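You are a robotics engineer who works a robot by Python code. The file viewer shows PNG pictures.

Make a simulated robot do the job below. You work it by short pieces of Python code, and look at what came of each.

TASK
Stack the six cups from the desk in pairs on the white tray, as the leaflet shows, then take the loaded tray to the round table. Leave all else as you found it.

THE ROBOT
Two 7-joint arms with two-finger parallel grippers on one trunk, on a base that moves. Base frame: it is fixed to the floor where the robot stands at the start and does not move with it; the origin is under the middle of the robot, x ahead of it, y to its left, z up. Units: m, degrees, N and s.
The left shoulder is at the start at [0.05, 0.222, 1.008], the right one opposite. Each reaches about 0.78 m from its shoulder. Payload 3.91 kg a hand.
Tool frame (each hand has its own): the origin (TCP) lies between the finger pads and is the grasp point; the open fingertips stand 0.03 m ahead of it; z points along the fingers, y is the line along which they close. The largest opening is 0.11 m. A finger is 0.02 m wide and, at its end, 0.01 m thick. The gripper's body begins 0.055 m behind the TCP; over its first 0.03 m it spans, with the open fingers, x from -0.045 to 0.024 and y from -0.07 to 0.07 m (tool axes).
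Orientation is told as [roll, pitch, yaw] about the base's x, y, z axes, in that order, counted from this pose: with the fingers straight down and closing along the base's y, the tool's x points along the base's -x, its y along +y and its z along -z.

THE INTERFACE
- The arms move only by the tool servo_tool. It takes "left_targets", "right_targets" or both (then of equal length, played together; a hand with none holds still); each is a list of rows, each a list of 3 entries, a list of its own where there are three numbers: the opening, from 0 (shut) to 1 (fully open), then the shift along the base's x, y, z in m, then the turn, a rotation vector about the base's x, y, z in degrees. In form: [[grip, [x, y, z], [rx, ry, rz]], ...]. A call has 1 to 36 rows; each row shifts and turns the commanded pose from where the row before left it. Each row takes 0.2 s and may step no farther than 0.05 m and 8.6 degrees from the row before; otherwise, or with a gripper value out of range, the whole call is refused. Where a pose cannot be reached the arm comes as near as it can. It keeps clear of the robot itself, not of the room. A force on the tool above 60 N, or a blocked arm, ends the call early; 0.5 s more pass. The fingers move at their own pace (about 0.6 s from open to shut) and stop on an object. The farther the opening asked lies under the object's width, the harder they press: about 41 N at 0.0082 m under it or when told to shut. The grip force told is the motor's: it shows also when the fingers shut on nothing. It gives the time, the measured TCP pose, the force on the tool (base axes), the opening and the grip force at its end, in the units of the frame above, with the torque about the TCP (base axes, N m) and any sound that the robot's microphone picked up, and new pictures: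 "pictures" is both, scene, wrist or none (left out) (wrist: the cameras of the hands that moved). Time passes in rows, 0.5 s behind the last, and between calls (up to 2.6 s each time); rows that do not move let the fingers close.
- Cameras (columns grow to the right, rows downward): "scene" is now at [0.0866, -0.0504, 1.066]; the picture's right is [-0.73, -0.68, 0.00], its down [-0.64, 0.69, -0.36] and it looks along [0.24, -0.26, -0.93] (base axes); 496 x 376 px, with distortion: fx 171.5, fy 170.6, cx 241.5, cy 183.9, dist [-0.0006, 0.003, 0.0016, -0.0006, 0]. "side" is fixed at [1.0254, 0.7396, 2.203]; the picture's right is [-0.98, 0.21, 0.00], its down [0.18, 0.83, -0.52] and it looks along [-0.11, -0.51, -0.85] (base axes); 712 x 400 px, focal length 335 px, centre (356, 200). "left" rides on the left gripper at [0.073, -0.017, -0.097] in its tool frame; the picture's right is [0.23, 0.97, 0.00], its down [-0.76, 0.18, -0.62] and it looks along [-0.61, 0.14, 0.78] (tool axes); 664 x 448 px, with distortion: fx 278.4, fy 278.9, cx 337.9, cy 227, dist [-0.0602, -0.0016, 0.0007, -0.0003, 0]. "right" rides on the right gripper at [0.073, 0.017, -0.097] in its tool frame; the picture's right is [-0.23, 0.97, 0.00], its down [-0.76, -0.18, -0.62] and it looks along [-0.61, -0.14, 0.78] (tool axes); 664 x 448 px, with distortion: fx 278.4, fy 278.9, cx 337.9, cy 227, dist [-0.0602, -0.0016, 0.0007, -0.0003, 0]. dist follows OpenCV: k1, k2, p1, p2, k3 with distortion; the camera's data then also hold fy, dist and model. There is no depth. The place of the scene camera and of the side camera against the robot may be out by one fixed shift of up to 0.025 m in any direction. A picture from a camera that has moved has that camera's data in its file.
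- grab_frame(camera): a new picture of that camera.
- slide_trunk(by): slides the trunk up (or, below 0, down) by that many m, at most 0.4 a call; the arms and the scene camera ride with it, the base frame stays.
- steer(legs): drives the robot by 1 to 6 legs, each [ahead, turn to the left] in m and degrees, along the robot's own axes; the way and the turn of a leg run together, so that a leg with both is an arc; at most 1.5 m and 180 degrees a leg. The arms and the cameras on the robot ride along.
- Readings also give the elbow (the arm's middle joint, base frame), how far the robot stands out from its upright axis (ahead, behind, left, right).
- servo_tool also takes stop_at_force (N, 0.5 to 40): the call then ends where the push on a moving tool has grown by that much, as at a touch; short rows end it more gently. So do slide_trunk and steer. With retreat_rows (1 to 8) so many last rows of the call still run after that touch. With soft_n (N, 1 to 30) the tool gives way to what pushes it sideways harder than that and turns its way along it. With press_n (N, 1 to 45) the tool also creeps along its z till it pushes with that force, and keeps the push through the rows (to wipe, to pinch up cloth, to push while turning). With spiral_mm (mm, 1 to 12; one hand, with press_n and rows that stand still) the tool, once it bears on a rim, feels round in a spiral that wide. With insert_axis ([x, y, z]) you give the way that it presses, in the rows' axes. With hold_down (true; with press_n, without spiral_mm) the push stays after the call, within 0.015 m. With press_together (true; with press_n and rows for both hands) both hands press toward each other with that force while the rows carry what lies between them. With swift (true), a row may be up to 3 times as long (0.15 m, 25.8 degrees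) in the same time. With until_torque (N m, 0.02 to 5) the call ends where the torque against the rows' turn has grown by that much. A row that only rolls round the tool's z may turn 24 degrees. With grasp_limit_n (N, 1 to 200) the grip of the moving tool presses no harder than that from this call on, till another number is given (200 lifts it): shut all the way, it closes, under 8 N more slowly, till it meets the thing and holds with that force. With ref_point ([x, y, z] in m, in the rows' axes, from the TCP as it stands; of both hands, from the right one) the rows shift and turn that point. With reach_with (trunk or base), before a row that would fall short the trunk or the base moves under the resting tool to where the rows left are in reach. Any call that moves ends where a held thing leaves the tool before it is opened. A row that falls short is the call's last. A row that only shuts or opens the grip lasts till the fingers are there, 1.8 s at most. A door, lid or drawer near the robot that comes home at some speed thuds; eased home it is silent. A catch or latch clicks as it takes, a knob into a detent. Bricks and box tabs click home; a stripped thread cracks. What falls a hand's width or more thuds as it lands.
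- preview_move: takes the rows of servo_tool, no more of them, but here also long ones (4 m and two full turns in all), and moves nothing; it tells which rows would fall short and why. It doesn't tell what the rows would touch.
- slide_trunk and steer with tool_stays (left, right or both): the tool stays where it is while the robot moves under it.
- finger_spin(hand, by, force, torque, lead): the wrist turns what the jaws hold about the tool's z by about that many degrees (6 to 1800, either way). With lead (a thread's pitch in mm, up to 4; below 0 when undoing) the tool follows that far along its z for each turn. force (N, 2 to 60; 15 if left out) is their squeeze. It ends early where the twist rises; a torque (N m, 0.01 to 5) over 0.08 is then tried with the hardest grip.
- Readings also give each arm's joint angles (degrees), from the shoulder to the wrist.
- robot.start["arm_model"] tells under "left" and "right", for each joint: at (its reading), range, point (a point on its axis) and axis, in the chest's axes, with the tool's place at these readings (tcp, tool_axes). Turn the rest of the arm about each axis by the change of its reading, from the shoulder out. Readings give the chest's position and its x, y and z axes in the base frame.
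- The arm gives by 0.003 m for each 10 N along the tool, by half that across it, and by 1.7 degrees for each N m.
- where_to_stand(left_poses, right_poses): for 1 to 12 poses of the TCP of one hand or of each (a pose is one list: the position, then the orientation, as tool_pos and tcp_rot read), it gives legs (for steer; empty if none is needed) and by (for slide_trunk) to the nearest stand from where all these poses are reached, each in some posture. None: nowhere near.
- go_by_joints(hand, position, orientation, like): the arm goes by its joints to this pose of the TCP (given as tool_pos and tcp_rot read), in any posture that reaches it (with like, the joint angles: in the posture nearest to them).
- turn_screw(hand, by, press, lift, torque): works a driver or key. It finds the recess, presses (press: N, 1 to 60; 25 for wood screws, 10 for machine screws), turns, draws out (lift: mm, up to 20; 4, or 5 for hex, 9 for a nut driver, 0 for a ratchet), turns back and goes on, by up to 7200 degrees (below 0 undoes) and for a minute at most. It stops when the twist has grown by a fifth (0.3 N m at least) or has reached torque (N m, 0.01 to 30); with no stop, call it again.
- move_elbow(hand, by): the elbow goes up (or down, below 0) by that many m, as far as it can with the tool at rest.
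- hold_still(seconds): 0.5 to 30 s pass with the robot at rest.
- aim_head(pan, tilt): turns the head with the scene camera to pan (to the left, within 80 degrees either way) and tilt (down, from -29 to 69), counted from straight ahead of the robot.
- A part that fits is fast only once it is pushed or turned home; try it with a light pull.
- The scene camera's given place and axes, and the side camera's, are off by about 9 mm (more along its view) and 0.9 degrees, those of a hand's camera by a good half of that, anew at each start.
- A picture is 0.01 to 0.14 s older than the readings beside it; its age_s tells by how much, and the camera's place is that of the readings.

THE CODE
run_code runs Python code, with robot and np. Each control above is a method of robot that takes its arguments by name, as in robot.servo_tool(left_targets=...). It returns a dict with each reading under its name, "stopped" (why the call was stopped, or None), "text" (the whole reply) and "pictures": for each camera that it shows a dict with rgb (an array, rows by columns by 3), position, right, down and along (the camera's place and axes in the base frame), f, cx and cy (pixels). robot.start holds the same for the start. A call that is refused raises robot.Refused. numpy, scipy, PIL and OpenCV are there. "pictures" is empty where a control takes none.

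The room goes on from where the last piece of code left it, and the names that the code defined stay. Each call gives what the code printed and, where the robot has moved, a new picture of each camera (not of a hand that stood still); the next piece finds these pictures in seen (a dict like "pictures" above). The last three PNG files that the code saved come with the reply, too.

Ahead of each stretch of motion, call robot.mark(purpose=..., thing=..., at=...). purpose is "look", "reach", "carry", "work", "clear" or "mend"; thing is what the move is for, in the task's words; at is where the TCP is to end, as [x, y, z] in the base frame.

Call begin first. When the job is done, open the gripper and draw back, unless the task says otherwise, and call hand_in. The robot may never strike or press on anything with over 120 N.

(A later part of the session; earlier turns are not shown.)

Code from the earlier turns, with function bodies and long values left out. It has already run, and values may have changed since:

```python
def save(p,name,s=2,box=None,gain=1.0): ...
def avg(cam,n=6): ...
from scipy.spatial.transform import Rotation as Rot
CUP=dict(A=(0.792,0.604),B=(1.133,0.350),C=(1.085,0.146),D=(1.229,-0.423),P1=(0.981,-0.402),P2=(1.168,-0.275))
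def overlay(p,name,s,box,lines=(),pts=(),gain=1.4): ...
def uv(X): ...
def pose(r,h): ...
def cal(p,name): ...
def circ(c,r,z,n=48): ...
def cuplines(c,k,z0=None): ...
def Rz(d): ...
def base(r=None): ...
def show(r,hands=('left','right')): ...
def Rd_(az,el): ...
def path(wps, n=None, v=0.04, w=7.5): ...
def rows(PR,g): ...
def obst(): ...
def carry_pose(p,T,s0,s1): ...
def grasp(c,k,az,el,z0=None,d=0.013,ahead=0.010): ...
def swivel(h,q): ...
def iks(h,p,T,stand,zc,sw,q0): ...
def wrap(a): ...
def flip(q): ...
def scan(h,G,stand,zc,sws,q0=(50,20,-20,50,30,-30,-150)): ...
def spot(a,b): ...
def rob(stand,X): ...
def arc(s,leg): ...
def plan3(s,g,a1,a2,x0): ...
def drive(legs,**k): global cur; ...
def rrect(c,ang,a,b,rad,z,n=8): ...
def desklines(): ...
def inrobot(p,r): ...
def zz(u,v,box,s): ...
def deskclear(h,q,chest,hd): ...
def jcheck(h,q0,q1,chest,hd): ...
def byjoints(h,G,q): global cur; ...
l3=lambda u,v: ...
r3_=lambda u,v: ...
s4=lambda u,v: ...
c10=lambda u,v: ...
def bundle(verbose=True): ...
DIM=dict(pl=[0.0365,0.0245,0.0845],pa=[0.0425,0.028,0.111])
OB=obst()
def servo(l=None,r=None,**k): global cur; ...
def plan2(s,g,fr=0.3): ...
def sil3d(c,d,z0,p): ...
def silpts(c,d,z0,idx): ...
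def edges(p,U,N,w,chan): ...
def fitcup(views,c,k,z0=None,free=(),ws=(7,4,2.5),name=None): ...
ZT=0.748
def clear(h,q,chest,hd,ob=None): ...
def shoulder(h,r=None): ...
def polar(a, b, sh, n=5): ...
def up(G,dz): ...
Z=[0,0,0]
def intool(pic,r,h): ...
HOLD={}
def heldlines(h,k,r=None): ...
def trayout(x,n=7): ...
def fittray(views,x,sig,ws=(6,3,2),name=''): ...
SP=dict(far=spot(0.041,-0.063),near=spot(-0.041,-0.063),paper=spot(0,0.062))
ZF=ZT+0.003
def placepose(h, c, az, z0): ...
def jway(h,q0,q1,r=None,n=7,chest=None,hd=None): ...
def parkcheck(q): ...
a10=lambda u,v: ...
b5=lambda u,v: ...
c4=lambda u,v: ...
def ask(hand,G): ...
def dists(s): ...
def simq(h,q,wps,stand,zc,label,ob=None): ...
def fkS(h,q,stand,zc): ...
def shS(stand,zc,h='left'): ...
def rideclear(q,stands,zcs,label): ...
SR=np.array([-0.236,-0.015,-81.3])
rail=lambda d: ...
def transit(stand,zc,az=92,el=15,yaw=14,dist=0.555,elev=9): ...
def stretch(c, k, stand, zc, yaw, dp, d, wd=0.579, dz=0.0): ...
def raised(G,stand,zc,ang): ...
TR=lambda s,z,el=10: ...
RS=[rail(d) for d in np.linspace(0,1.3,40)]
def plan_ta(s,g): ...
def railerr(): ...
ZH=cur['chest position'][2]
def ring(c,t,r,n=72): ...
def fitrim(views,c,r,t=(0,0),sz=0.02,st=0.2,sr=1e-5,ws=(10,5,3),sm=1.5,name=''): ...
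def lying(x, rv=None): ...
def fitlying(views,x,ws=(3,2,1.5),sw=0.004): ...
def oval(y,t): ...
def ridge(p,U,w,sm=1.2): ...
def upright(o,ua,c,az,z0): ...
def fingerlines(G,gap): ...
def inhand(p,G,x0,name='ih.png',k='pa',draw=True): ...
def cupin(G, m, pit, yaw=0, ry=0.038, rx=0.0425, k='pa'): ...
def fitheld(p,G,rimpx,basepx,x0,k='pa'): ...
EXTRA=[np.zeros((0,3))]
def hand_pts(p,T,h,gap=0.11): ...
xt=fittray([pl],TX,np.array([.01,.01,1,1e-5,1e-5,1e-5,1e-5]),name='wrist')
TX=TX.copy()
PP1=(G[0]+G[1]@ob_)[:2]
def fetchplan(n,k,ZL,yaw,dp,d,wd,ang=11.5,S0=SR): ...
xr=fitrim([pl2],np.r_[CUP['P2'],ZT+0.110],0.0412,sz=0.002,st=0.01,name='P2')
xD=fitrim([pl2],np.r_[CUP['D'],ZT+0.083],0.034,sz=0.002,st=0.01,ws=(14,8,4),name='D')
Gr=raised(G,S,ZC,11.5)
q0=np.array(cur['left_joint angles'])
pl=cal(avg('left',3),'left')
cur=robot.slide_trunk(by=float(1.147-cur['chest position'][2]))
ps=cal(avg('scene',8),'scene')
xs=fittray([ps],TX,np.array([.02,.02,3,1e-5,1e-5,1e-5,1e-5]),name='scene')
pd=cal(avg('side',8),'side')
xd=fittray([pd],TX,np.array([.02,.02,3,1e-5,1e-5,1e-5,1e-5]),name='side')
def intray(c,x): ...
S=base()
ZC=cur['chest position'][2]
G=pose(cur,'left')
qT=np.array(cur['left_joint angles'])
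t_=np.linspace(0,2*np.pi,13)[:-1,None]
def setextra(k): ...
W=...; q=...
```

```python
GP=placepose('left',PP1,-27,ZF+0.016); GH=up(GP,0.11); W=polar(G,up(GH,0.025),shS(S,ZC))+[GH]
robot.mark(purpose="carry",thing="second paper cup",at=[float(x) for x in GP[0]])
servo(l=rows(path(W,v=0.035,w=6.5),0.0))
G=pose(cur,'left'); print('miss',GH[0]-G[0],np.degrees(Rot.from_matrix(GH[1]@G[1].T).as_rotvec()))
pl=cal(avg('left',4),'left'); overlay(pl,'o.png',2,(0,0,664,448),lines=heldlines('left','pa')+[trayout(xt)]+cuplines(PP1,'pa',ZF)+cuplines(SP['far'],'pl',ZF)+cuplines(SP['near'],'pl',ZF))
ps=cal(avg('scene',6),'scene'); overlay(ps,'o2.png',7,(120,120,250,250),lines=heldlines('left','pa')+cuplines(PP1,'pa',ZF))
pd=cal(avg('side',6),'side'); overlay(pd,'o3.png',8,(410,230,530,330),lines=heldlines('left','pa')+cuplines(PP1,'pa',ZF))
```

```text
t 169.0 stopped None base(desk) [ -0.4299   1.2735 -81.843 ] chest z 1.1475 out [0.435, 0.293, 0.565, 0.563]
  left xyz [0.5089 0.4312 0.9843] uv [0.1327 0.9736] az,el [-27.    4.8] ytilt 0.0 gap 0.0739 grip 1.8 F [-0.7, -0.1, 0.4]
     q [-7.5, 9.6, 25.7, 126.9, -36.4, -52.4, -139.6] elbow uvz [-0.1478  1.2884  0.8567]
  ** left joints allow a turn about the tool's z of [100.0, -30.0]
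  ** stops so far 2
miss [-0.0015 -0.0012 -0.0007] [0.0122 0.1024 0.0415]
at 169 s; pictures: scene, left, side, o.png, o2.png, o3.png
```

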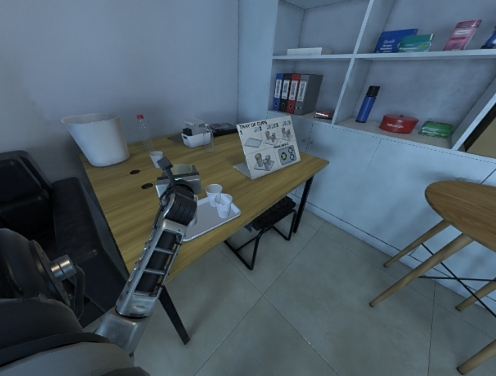

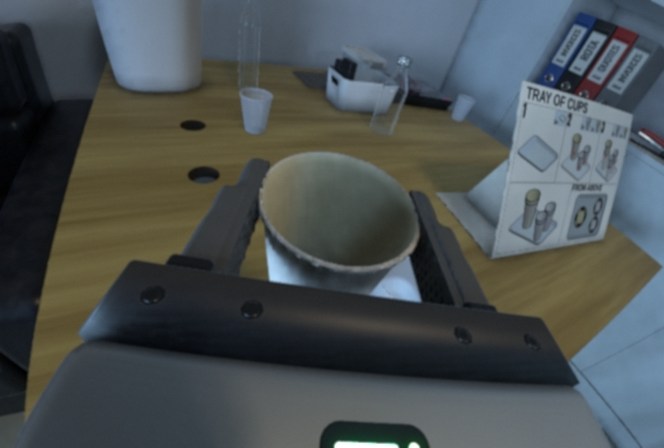

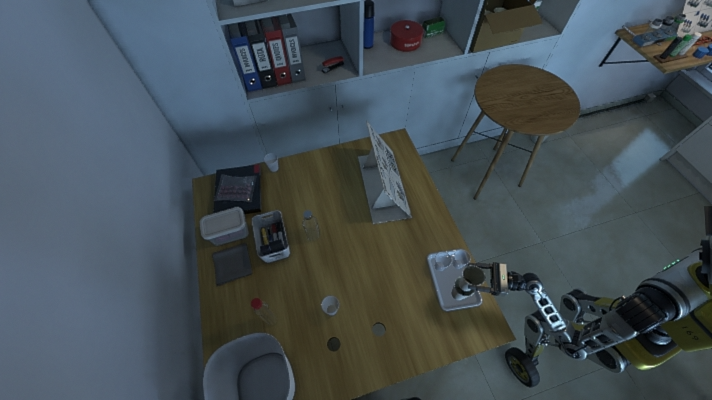

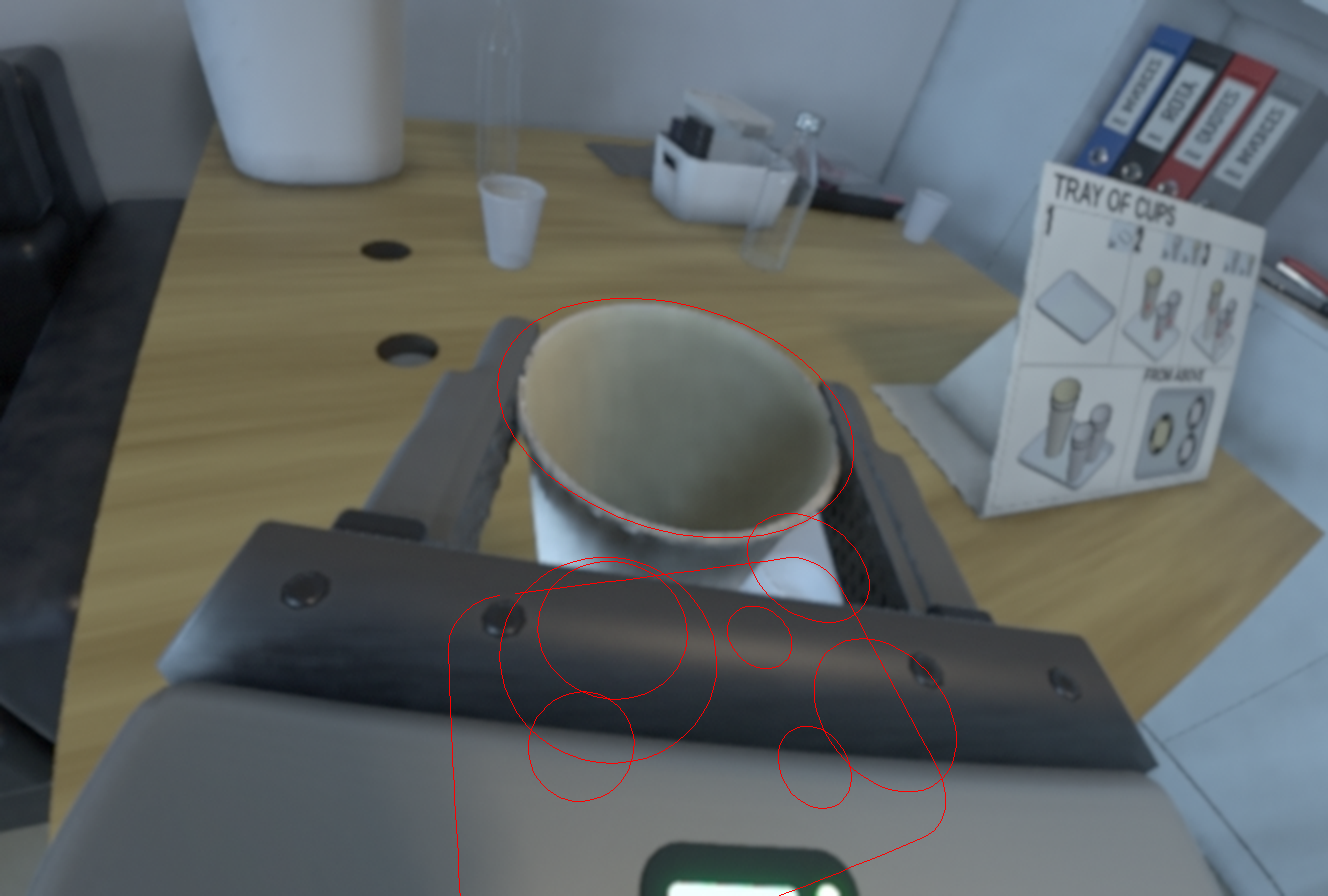

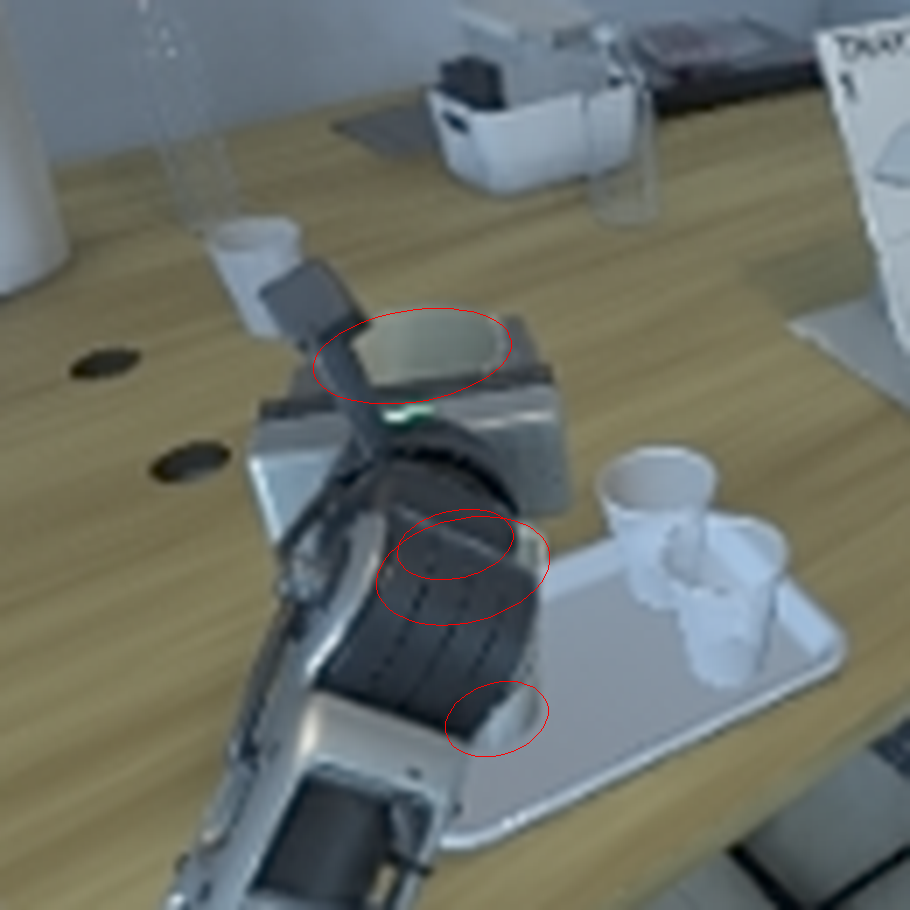

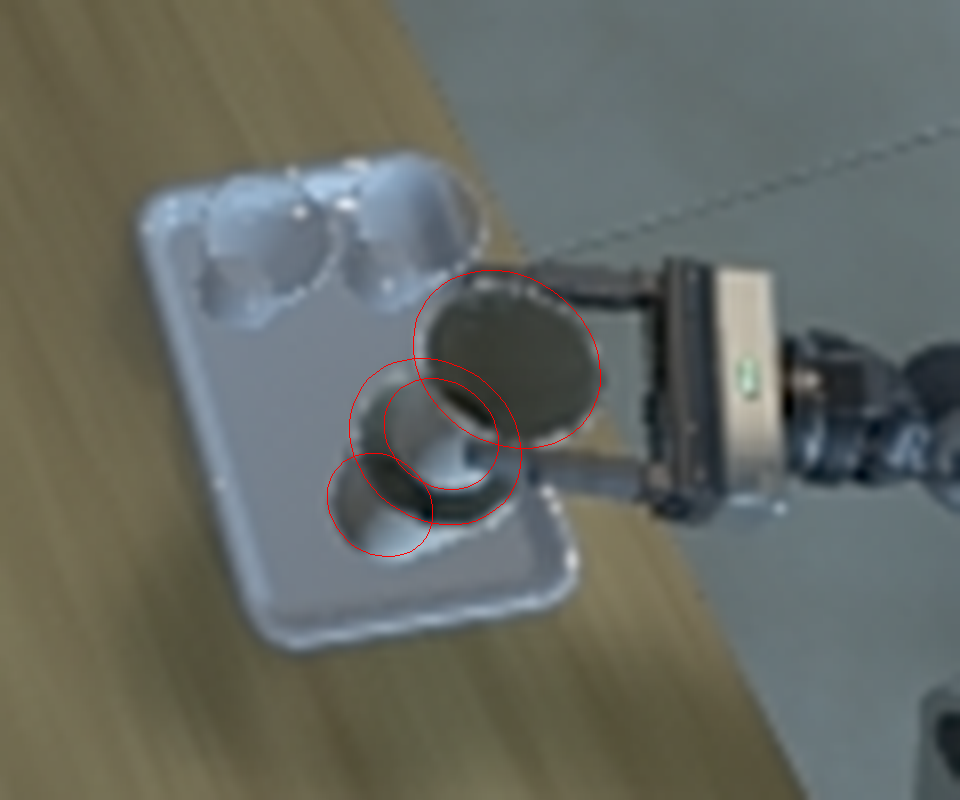

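```python
servo(l=rows(path([G,(G[0]-[0,0,0.094],G[1])],v=0.02),0.0))
F0=np.array(cur['left_force'])
servo(l=[[0.0,[0,0,-0.004],Z]]*5,stop_at_force=2.0)
G=pose(cur,'left'); print('base of held cup',G[0]+G[1]@HOLD['left'][0])
pl=cal(avg('left',4),'left'); overlay(pl,'o.png',3,(180,100,520,340),lines=cuplines(PP1,'pa',ZF)[:1])
pd=cal(avg('side',6),'side'); overlay(pd,'o3.png',8,(410,230,530,330),lines=cuplines(PP1,'pa',ZF)[1:])
```

```text
t 170.9 stopped None base(desk) [ -0.4299   1.2735 -81.843 ] chest z 1.1478 out [0.435, 0.293, 0.564, 0.563]
  left xyz [0.5075 0.4304 0.8888] uv [0.1313 0.973 ] az,el [-27.1   4.8] ytilt 0.0 gap 0.0738 grip 1.1 F [0.9, 0.2, -1.0]
     q [-10.2, -0.1, 27.5, 113.5, -53.4, -34.4, -124.4] elbow uvz [-0.2027  1.2938  0.8517]
  ** left joints allow a turn about the tool's z of [110.0, -10.0]
  ** stops so far 2
t 172.4 stopped stopped in row 5 (left hand): the force on the tool changed by as much as was asked; the commanded pose now lies on the row's line, as far along as the tool got base(desk) [ -0.4299   1.2735 -81.843 ] chest z 1.1478 out [0.435, 0.293, 0.564, 0.563]
  left xyz [0.5067 0.4303 0.8777] uv [0.1305 0.973 ] az,el [-27.    4.8] ytilt 0.1 gap 0.0739 grip 1.8 F [0.0, -0.5, 0.2]
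     q [-10.0, -1.2, 28.1, 111.5, -56.3, -32.3, -121.7] elbow uvz [-0.2036  1.2923  0.8543]
  ** left joints allow a turn about the tool's z of [110.0, 0.0]
  ** stops so far 2
  ** stopped in row 5 (left hand) the force on the tool changed by as much as was asked; the commanded pose now lies on the row's line, as far along as the tool got
base of held cup [0.5198 0.425  0.7711]
at 172 s; pictures: scene, left, side, o.png, o3.png
```

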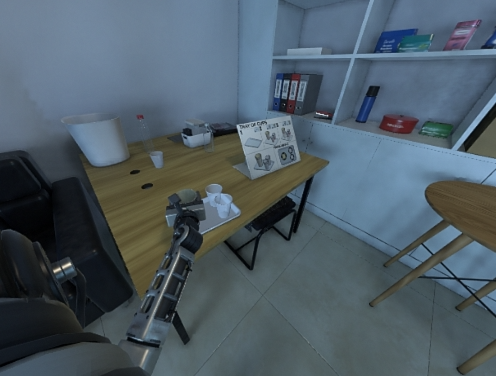

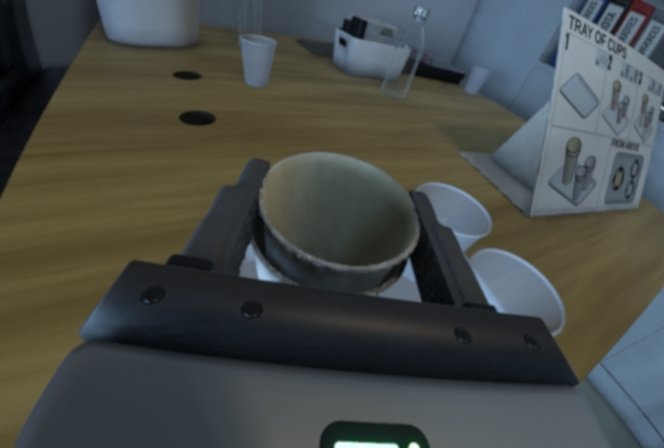

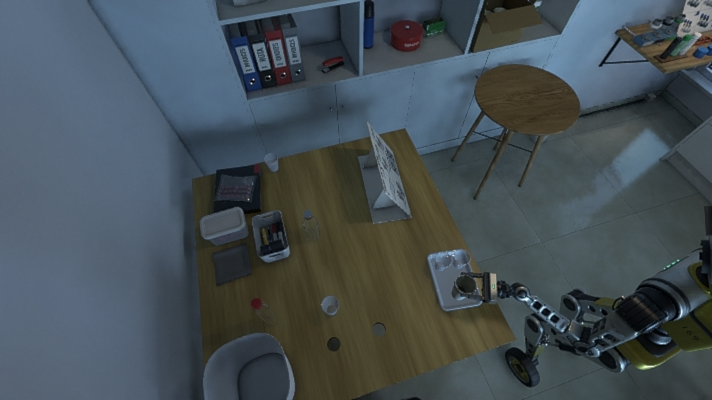

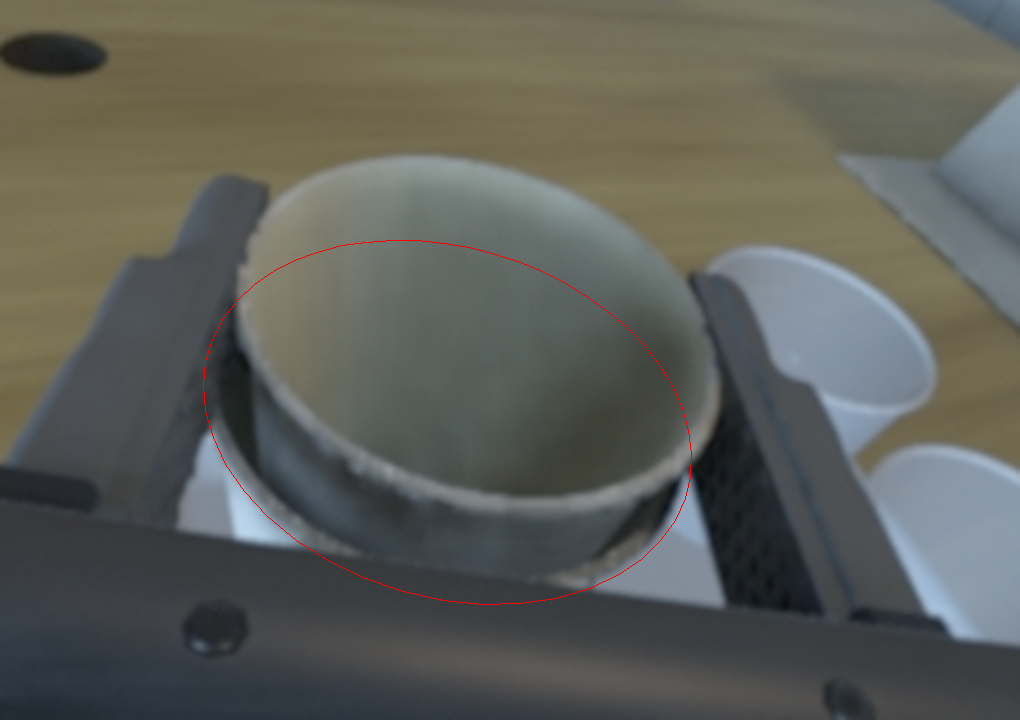

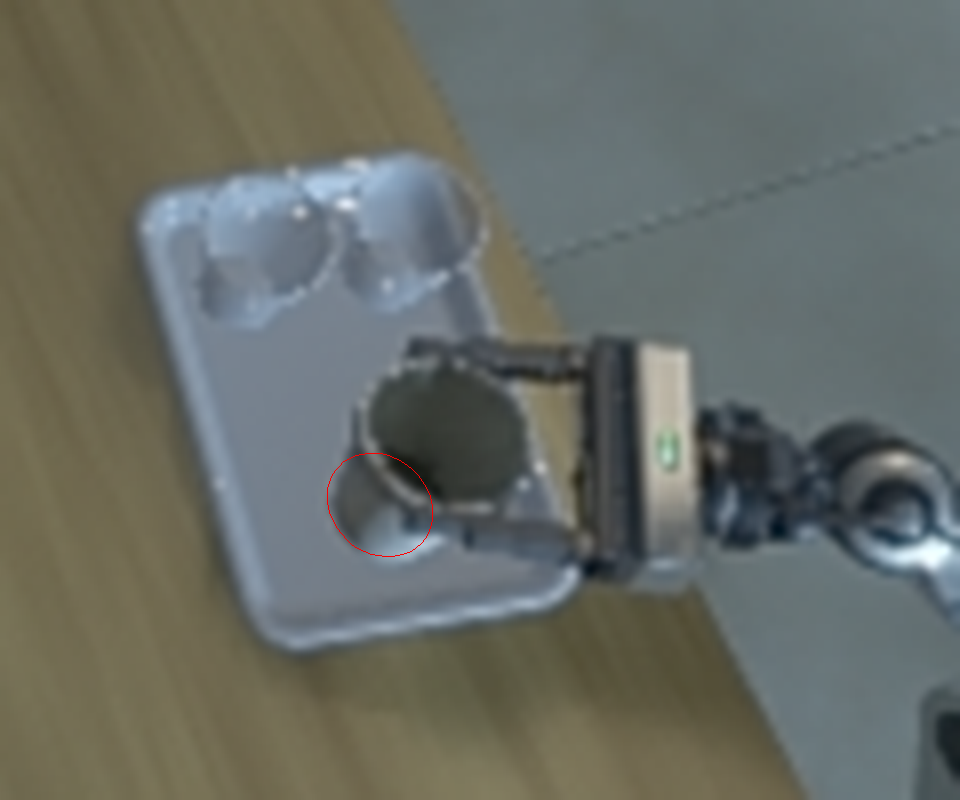

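```python
plA=pl
GB=(G[0]-0.05*G[1][:,2]+[0,0,0.035],G[1])
robot.mark(purpose="clear",thing="second paper cup",at=[float(x) for x in GB[0]])
servo(l=[[1.0,Z,Z]]+rows(path([G,GB],v=0.025),1.0))
EXTRA[0]=np.zeros((0,3))
pl=cal(avg('left',6),'left'); G=pose(cur,'left')
xr=fitrim([pl],np.r_[PP1,ZF+0.123],0.0412,sz=0.01,st=0.1,name='upper paper')
xn=fitrim([pl,plA],np.r_[SP['near'],ZF+0.082],0.034,sz=0.002,st=0.01,name='near')
xf=fitrim([pl,plA],np.r_[SP['far'],ZF+0.082],0.034,sz=0.002,st=0.01,name='far')
overlay(pl,'o.png',3,(200,120,600,400),lines=[circ(xr,0.0412,xr[2]),circ(xn,0.034,xn[2]),circ(xf,0.034,xf[2])])
save(pl,'l.png',3,box=(200,120,600,400),gain=1.3)
```

```text
t 174.4 stopped None base(desk) [ -0.4299   1.2735 -81.843 ] chest z 1.1478 out [0.42, 0.293, 0.533, 0.563]
  left xyz [0.4618 0.4502 0.9153] uv [0.0877 0.997 ] az,el [-27.1   4.7] ytilt 0.1 gap 0.1098 grip 0.1 F [0.1, -0.5, -0.9]
     q [-17.4, -2.5, 22.1, 125.6, -54.3, -41.1, -125.5] elbow uvz [-0.2135  1.3244  0.858 ]
  ** left joints allow a turn about the tool's z of [100.0, 0.0]
  ** stops so far 2
rim upper paper c [0.521  0.427  0.8773] uv [0.1444 0.9683] tilt deg [-0.  -0.2] r 0.0412 med 0.23 [70]
rim near c [0.4748 0.2944 0.8335] uv [0.0858 0.8407] tilt deg [-0.5 -3.5] r 0.0340 med 0.42 [23, 59]
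rim far c [0.5568 0.2932 0.834 ] uv [0.1673 0.8318] tilt deg [-0.3  0.4] r 0.0340 med 0.23 [50, 56]
at 174 s; pictures: scene, left, side, o.png, l.png
```

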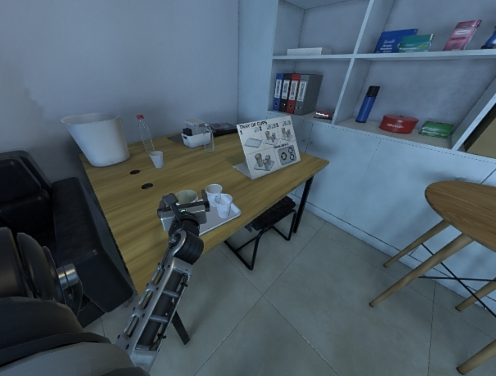

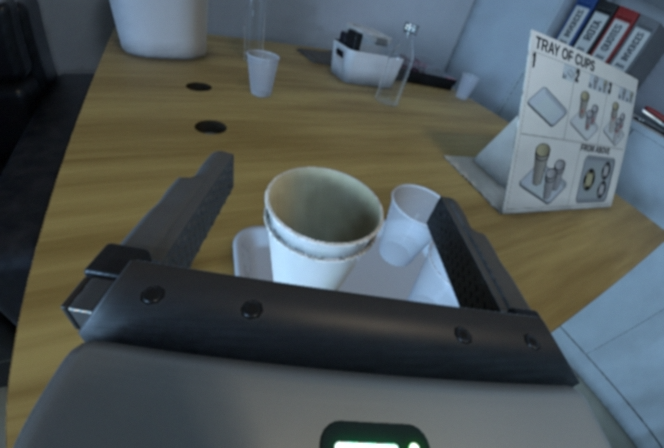

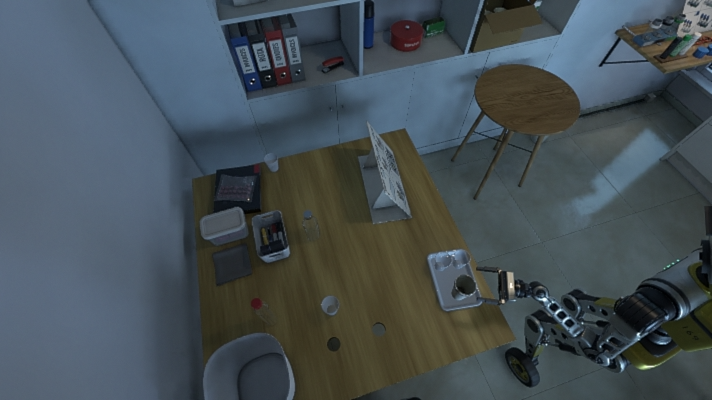

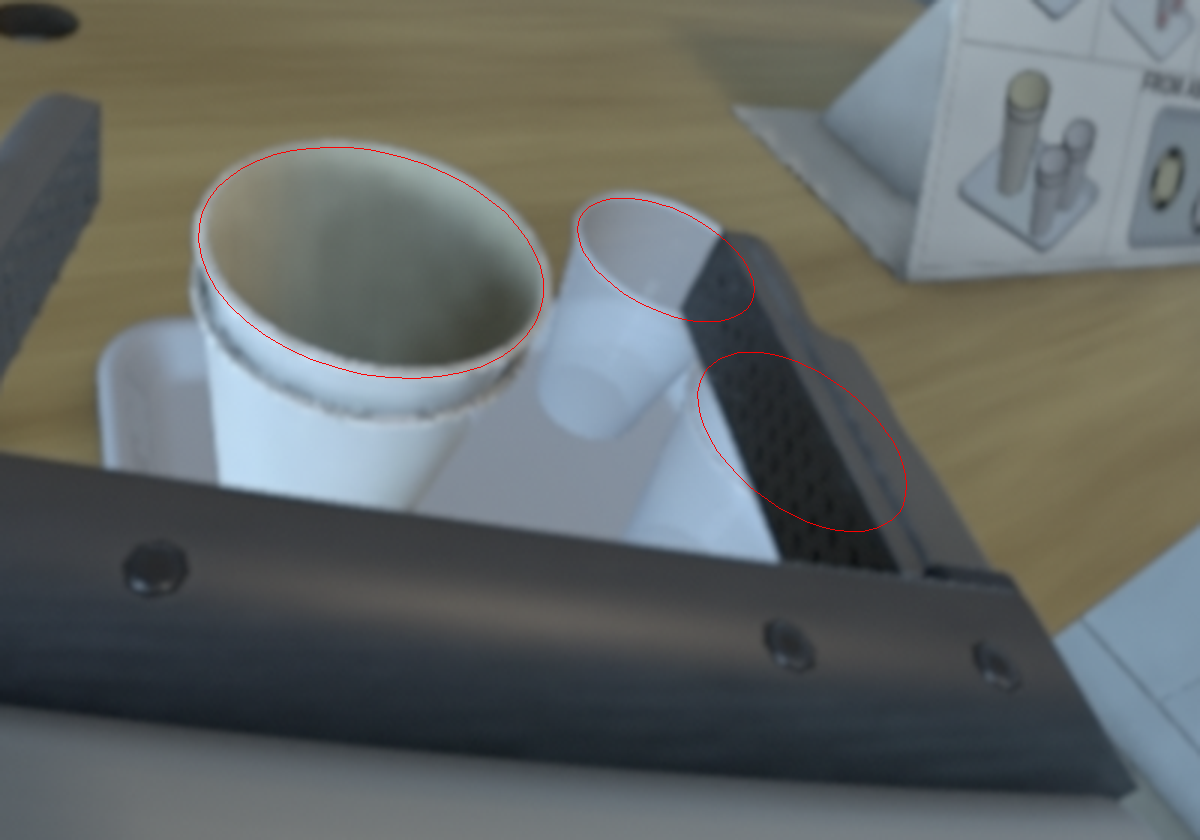

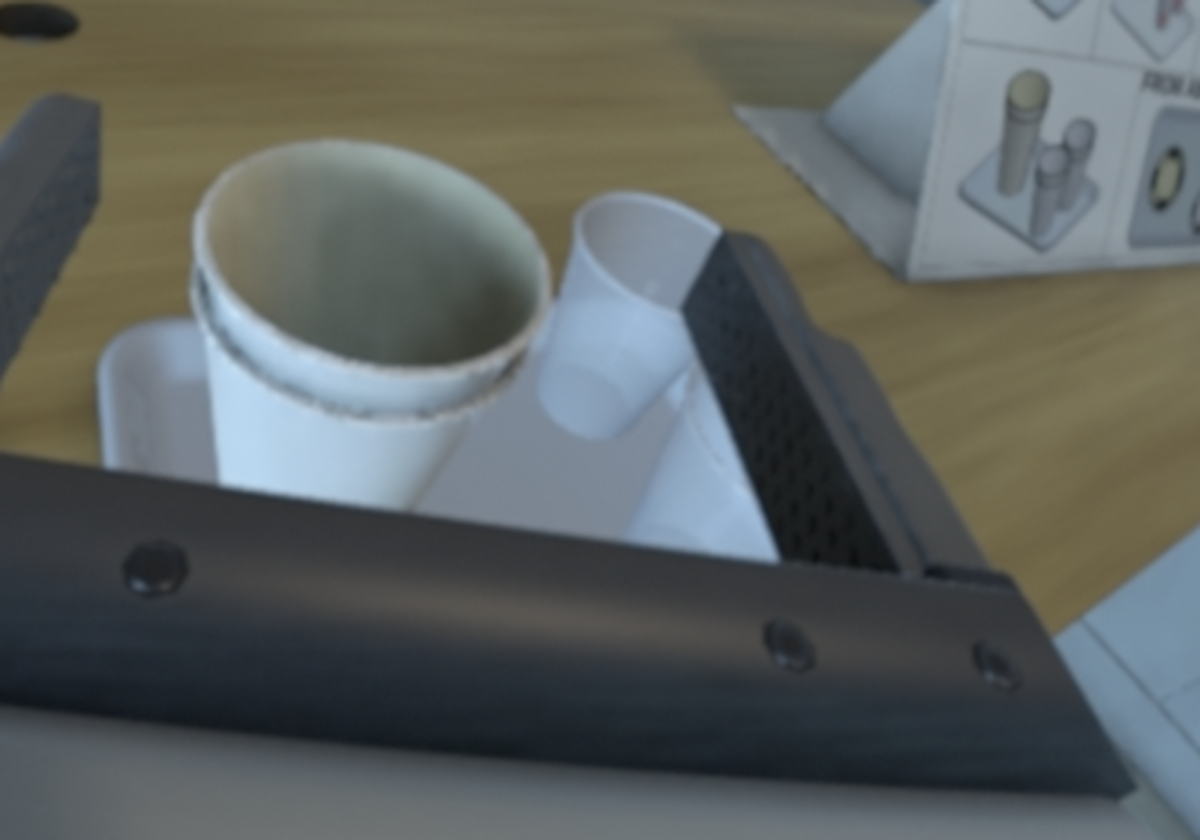

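```python
xn=fitrim([plA],np.r_[SP['near'],ZF+0.083],0.034,sz=0.001,st=0.005,name='near')
NEAR=xn[:2].copy(); FAR=xf[:2].copy(); print(intray(NEAR,xt),intray(FAR,xt))
PP1=xr[:2].copy(); OB['pcup']=np.vstack([circ(PP1,0.0425,ZF+0.126,24),circ(PP1,0.0425,ZF+0.111,24),circ(PP1,0.035,ZF+0.05,24)])
S=base(); q0=np.array(cur['left_joint angles']); G=pose(cur,'left'); ZC=cur['chest position'][2]
obD=OB.pop('D')
for ZL,yaw,dp,wd,ang in ((0.90,6,0,0.582,11.5),(0.90,10,0,0.583,11.5),(0.90,13,0,0.584,11.5),(0.90,6,6,0.583,11.5),(0.90,9,6,0.583,11.5),(0.90,0,10,0.583,11.5),(0.92,8,4,0.583,12)):
    Gg,ah,Gr,Gt=fetchplan('D','pl',ZL,yaw,dp,0.006,wd,ang)
    Gt1=carry_pose(*Gt,SR,S); print('---',ZL,yaw,dp,wd,'ahead %.4f'%ah,'el %.1f'%np.degrees(np.arcsin(-Gg[1][2,2])),uv(Gt1[0]),Gt1[0][2])
    W=[G]+polar(up(G,0.05),Gt1,shS(S,ZH))
    q=simq('left',q0,W,S,ZH,'to transit'); rideclear(q,RS,[ZH]*40,'ride'); rideclear(q,[SR]*12,np.linspace(ZH,ZL,12),'down')
    q2=simq('left',q,polar(Gr,Gg,shS(SR,ZL),3),SR,ZL,'grasp')
```

```text
rim near c [0.4747 0.2957 0.8342] uv [0.0859 0.842 ] tilt deg [-0.  -3.5] r 0.0340 med 0.26 [59]
[-0.0364 -0.0666] [ 0.0457 -0.0643]
--- 0.9 6 0 0.582 ahead 0.0218 el 5.4 [0.5588 1.3395] 1.1929838444393324
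to transit       20 [   8.   85.   66.   23.  -11.  -26. -154.] sw 16 err 0.000 lim 16 step 11 {'leaflet': 0.395, 'bottle': 0.569, 'cups': 0.079, 'pcup': 0.034, 'cab': 1.241, 'desk': 0.102}
ride             {'leaflet': 0.062, 'bottle': 0.2, 'cups': 0.238, 'pcup': 0.195, 'cab': 0.234, 'desk': 0.338}
down             {'leaflet': 0.067, 'bottle': 0.352, 'cups': 0.748, 'pcup': 0.874, 'cab': 0.234, 'desk': 0.089}
grasp            5 [  10.   73.   75.   23.  -33.  -15. -143.] sw 5 err 0.000 lim 18 step 6 {'leaflet': 0.084, 'bottle': 0.35, 'cups': 0.748, 'pcup': 0.874, 'cab': 0.234, 'desk': 0.028}
--- 0.9 10 0 0.583 ahead 0.0237 el 5.4 [0.5574 1.3376] 1.1933562141668672
to transit       20 [  14.   86.   52.   22.  -16.  -28. -140.] sw 24 err 0.000 lim 21 step 12 {'leaflet': 0.397, 'bottle': 0.57, 'cups': 0.079, 'pcup': 0.034, 'cab': 1.241, 'desk': 0.101}
ride             {'leaflet': 0.067, 'bottle': 0.2, 'cups': 0.244, 'pcup': 0.201, 'cab': 0.234, 'desk': 0.343}
down             {'leaflet': 0.069, 'bottle': 0.352, 'cups': 0.75, 'pcup': 0.875, 'cab': 0.234, 'desk': 0.094}
grasp            5 [  11.   74.   67.   22.  -44.  -19. -125.] sw 11 err 0.000 lim 31 step 7 {'leaflet': 0.085, 'bottle': 0.35, 'cups': 0.75, 'pcup': 0.875, 'cab': 0.234, 'desk': 0.032}
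--- 0.9 13 0 0.584 ahead 0.0257 el 5.4 [0.5557 1.3357] 1.1937544630355512
to transit       20 [  18.   88.   37.   20.  -15.  -31. -130.] sw 36 err 0.000 lim 21 step 14 {'leaflet': 0.398, 'bottle': 0.571, 'cups': 0.079, 'pcup': 0.034, 'cab': 1.241, 'desk': 0.101}
ride             {'leaflet': 0.076, 'bottle': 0.2, 'cups': 0.253, 'pcup': 0.21, 'cab': 0.234, 'desk': 0.345}
down             {'leaflet': 0.067, 'bottle': 0.353, 'cups': 0.749, 'pcup': 0.874, 'cab': 0.234, 'desk': 0.098}
grasp            5 [  12.   75.   59.   20.  -47.  -23. -115.] sw 18 err 0.000 lim 40 step 11 {'leaflet': 0.083, 'bottle': 0.35, 'cups': 0.749, 'pcup': 0.874, 'cab': 0.234, 'desk': 0.033}
--- 0.9 6 6 0.583 ahead 0.0224 el 11.4 [0.5541 1.3391] 1.1954463165324298
to transit       20 [  10.   88.   61.   22.   -2.  -32. -159.] sw 19 err 0.000 lim 11 step 12 {'leaflet': 0.396, 'bottle': 0.57, 'cups': 0.079, 'pcup': 0.034, 'cab': 1.241, 'desk': 0.102}
ride             {'leaflet': 0.077, 'bottle': 0.21, 'cups': 0.254, 'pcup': 0.211, 'cab': 0.234, 'desk': 0.345}
down             {'leaflet': 0.066, 'bottle': 0.352, 'cups': 0.747, 'pcup': 0.872, 'cab': 0.234, 'desk': 0.098}
grasp            5 [  12.   76.   73.   22.  -20.  -21. -155.] sw 5 err 0.000 lim 12 step 5 {'leaflet': 0.081, 'bottle': 0.35, 'cups': 0.747, 'pcup': 0.872, 'cab': 0.234, 'desk': 0.043}
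--- 0.9 9 6 0.583 ahead 0.0244 el 11.4 [0.5525 1.3376] 1.195836434219182
to transit       20 [  14.   88.   52.   22.   -5.  -34. -150.] sw 25 err 0.000 lim 16 step 12 {'leaflet': 0.397, 'bottle': 0.571, 'cups': 0.079, 'pcup': 0.034, 'cab': 1.241, 'desk': 0.101}
ride             {'leaflet': 0.079, 'bottle': 0.21, 'cups': 0.256, 'pcup': 0.213, 'cab': 0.234, 'desk': 0.345}
down             {'leaflet': 0.066, 'bottle': 0.352, 'cups': 0.747, 'pcup': 0.872, 'cab': 0.234, 'desk': 0.098}
grasp            5 [  14.   76.   68.   22.  -28.  -23. -144.] sw 7 err 0.000 lim 20 step 7 {'leaflet': 0.081, 'bottle': 0.35, 'cups': 0.747, 'pcup': 0.872, 'cab': 0.234, 'desk': 0.044}
--- 0.9 0 10 0.583 ahead 0.0237 el 15.4 [0.55   1.3408] 1.1971444411947187
to transit       20 [  -6.   89.   86.   22.    7.  -36. -172.] sw 10 err 0.017 lim 0 step 12 {'leaflet': 0.394, 'bottle': 0.57, 'cups': 0.079, 'pcup': 0.034, 'cab': 1.241, 'desk': 0.103}
ride             {'leaflet': 0.083, 'bottle': 0.213, 'cups': 0.26, 'pcup': 0.217, 'cab': 0.234, 'desk': 0.345}
down             {'leaflet': 0.063, 'bottle': 0.351, 'cups': 0.745, 'pcup': 0.87, 'cab': 0.234, 'desk': 0.098}
grasp            5 [ -20.   78.   78.   22.   18.  -24. -166.] sw 31 err 0.017 lim 0 step 7 {'leaflet': 0.068, 'bottle': 0.344, 'cups': 0.723, 'pcup': 0.849, 'cab': 0.234, 'desk': 0.053}
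--- 0.92 8 4 0.583 ahead 0.0249 el 10.9 [0.5556 1.3381] 1.1808697297681052
to transit       20 [  12.   87.   57.   22.   -7.  -32. -152.] sw 21 err 0.000 lim 16 step 12 {'leaflet': 0.395, 'bottle': 0.569, 'cups': 0.079, 'pcup': 0.034, 'cab': 1.241, 'desk': 0.101}
ride             {'leaflet': 0.069, 'bottle': 0.194, 'cups': 0.246, 'pcup': 0.203, 'cab': 0.234, 'desk': 0.344}
down             {'leaflet': 0.067, 'bottle': 0.353, 'cups': 0.75, 'pcup': 0.874, 'cab': 0.234, 'desk': 0.116}
grasp            6 [  11.   74.   71.   22.  -29.  -21. -142.] sw 8 err 0.000 lim 19 step 5 {'leaflet': 0.081, 'bottle': 0.35, 'cups': 0.75, 'pcup': 0.874, 'cab': 0.234, 'desk': 0.045}
at 174 s; pictures: none, as the robot has not moved
```

```python
overlay(plA,'o.png',4,(390,160,600,360),lines=[circ(NEAR,0.034,ZF+0.083),circ(FAR,0.034,ZF+0.083)])
ZL=0.905
Gg,ah,Gr,Gt=fetchplan('D','pl',ZL,8,2,0.006,0.582,11.5); Gt1=carry_pose(*Gt,SR,S)
W=[G]+polar(up(G,0.05),Gt1,shS(S,ZH)); q=simq('left',q0,W,S,ZH,'to transit')
print(robot.preview_move(left_targets=rows(path(W),1.0))['text'][:300])
robot.mark(purpose="reach",thing="plastic cup in the corner",at=[float(x) for x in Gg[0]])
servo(l=rows(path(W),1.0))
qT=np.array(cur['left_joint angles']); rideclear(qT,RS,[ZH]*40,'ride'); rideclear(qT,[SR]*12,np.linspace(ZH,ZL,12),'down'); print(railerr())
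simq('left',qT,polar(Gr,Gg,shS(SR,ZL),3),SR,ZL,'grasp')
```

```text
to transit       20 [  11.   86.   60.   23.  -11.  -29. -150.] sw 19 err 0.000 lim 17 step 11 {'leaflet': 0.396, 'bottle': 0.569, 'cups': 0.079, 'pcup': 0.034, 'cab': 1.241, 'desk': 0.102}
every row is in reach
t 178.9 stopped None base(desk) [ -0.4299   1.2735 -81.843 ] chest z 1.1498 out [0.293, 0.293, 1.022, 0.563]
  left xyz [0.8964 0.8352 1.1898] uv [0.5568 1.3391] az,el [14.1  8. ] ytilt 0.2 gap 0.1098 grip 0.1 F [-0.4, 0.0, -0.1]
     q [11.1, 85.2, 60.4, 24.2, -10.8, -30.0, -150.9] elbow uvz [0.0936 1.2888 1.1426]
  ** left joints allow a turn about the tool's z of [20.0, -350.0]
  ** stops so far 2
ride             {'leaflet': 0.062, 'bottle': 0.2, 'cups': 0.239, 'pcup': 0.196, 'cab': 0.234, 'desk': 0.339}
down             {'leaflet': 0.068, 'bottle': 0.354, 'cups': 0.75, 'pcup': 0.875, 'cab': 0.234, 'desk': 0.094}
left of rail 0.0033, to go 1.303, heading -0.54
grasp            5 [  10.   73.   71.   23.  -33.  -19. -139.] sw 8 err 0.000 lim 22 step 6 {'leaflet': 0.084, 'bottle': 0.35, 'cups': 0.749, 'pcup': 0.875, 'cab': 0.234, 'desk': 0.035}
at 179 s; pictures: scene, left, side, o.png
```

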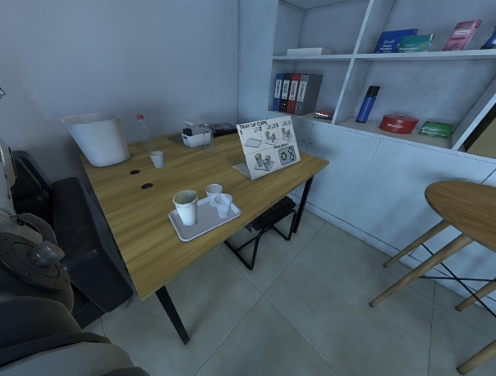

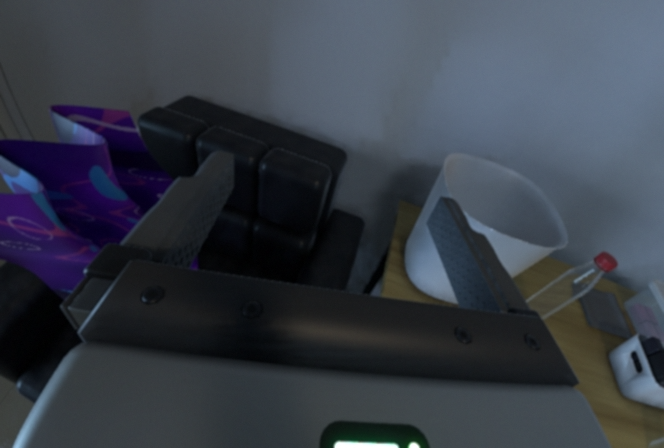

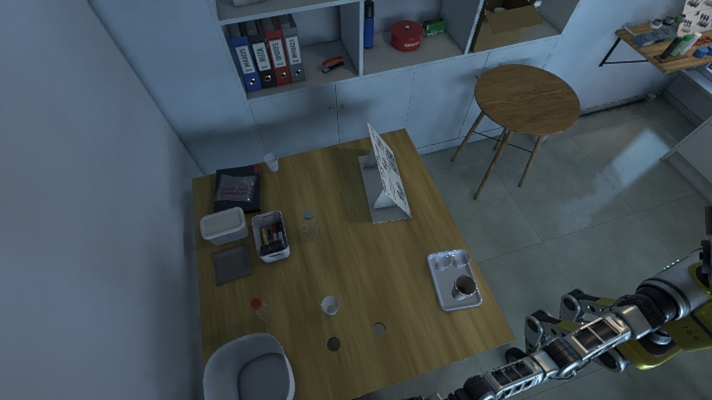

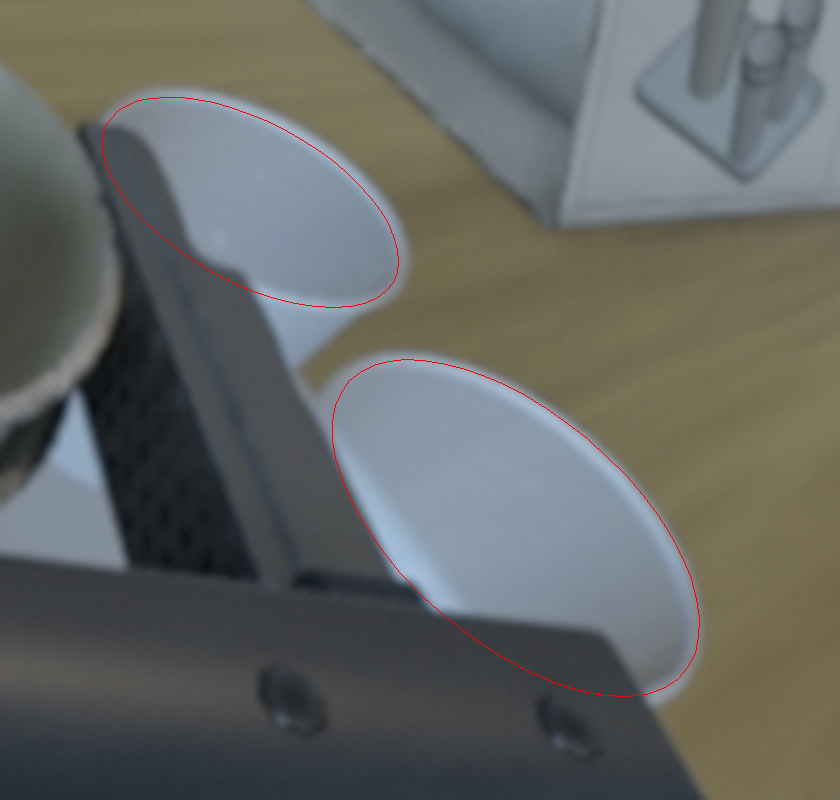

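```python
ps=cal(avg('scene',8),'scene'); PS_ref=ps
xs=fittray([ps],TX,np.array([.02,.02,3,1e-5,1e-5,1e-5,1e-5]),name='scene'); XS_ref=xs.copy()
legs=plan2(base(),rail(0.42),fr=0.5); print(legs)
drive(legs); print(railerr())
```

```text
tray scene [ 0.5217  0.3594 -3.2675  0.0908  0.1295  0.0295  0.7628] med px 0.23 [87]
[[0.4414833489157245, 0.3903172125177897], [0.4414833489157245, 0.15265614727251556]]
t 184.1 stopped None base(desk) [ -0.2994   0.395  -81.143 ] chest z 1.1497 out [0.293, 0.293, 1.022, 0.563]
  left xyz [ 1.107  -0.0202  1.1897] uv [0.6853 0.4675] az,el [14.8  8. ] ytilt 0.1 gap 0.1098 grip 0.0 F [0.0, -0.5, -0.8]
     q [11.1, 85.1, 60.3, 24.3, -10.9, -30.1, -150.8] elbow uvz [0.2229 0.4127 1.1438]
  right xyz [-0.2588 -0.3669  1.633 ] uv [-0.7072  0.252 ] az,el [-85.8 -76.7] ytilt 5.8 gap 0.0974 grip 0.1 F [-0.4, -0.6, -0.2]
     q [80.8, 114.2, -4.9, 112.3, -2.5, -21.7, -93.9] elbow uvz [-0.7984  0.3864  1.1874]
  ** stops so far 2
left of rail -0.0006, to go 0.415, heading 0.16
at 184 s; pictures: scene, right, left, side
```

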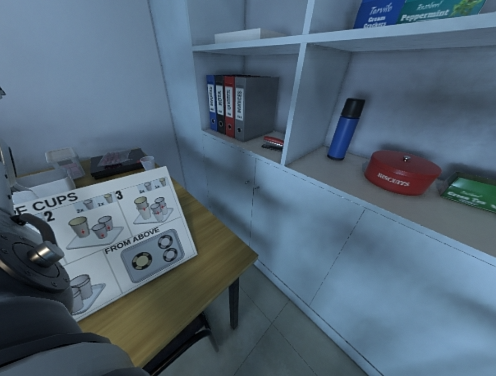

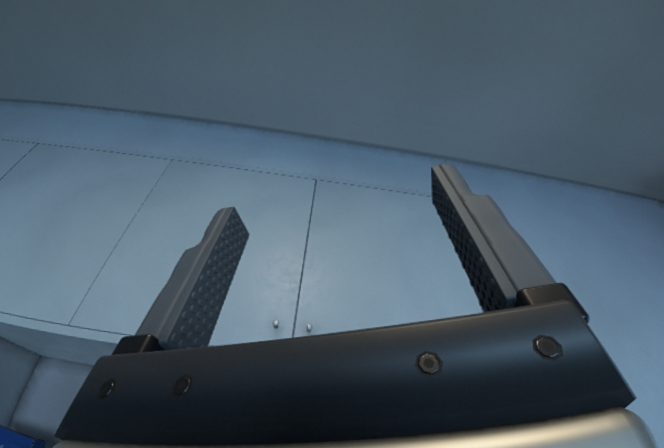

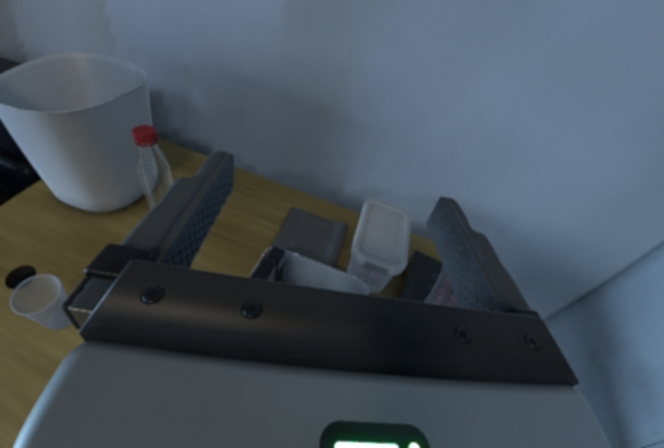

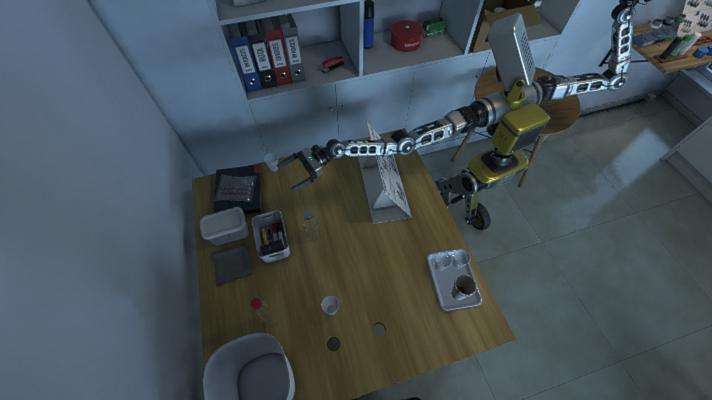

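```python
drive([[0.413,0.2]]); print(railerr())
assert cur['stopped'] is None
S=base(); qT=np.array(cur['left_joint angles']); rideclear(qT,[S]*12,np.linspace(ZH,ZL,12),'down')
for yaw,wd in ((8,0.582),(8,0.585),(6,0.585)):
    print(yaw,wd,stretch(CUP['D'],'pl',S,ZL,yaw,2,0.006,wd)[1])
```

```text
t 186.9 stopped None base(desk) [ -0.2348  -0.0139 -81.343 ] chest z 1.1494 out [0.293, 0.293, 1.022, 0.563]
  left xyz [ 1.2088 -0.4248  1.1883] uv [0.7483 0.0551] az,el [14.7  8. ] ytilt 0.2 gap 0.1098 grip 0.0 F [-0.7, 0.6, -0.2]
     q [11.1, 85.1, 60.3, 24.3, -10.9, -30.1, -150.8] elbow uvz [0.2872 0.0023 1.144 ]
  right xyz [-0.1571 -0.7695  1.634 ] uv [-0.6441 -0.1585] az,el [-85.8 -76.7] ytilt 5.8 gap 0.0974 grip 0.1 F [0.1, 0.5, -0.7]
     q [80.8, 114.2, -4.9, 112.3, -2.5, -21.7, -93.9] elbow uvz [-0.7368 -0.0248  1.1859]
  ** stops so far 2
left of rail 0.0014, to go 0.001, heading -0.04
down             {'leaflet': 0.068, 'bottle': 0.355, 'cups': 0.749, 'pcup': 0.875, 'cab': 0.235, 'desk': 0.094}
8 0.582 0.022423249043287463
8 0.585 0.019365607174266174
6 0.585 0.01816344880028231
at 187 s; pictures: scene, right, left, side
```

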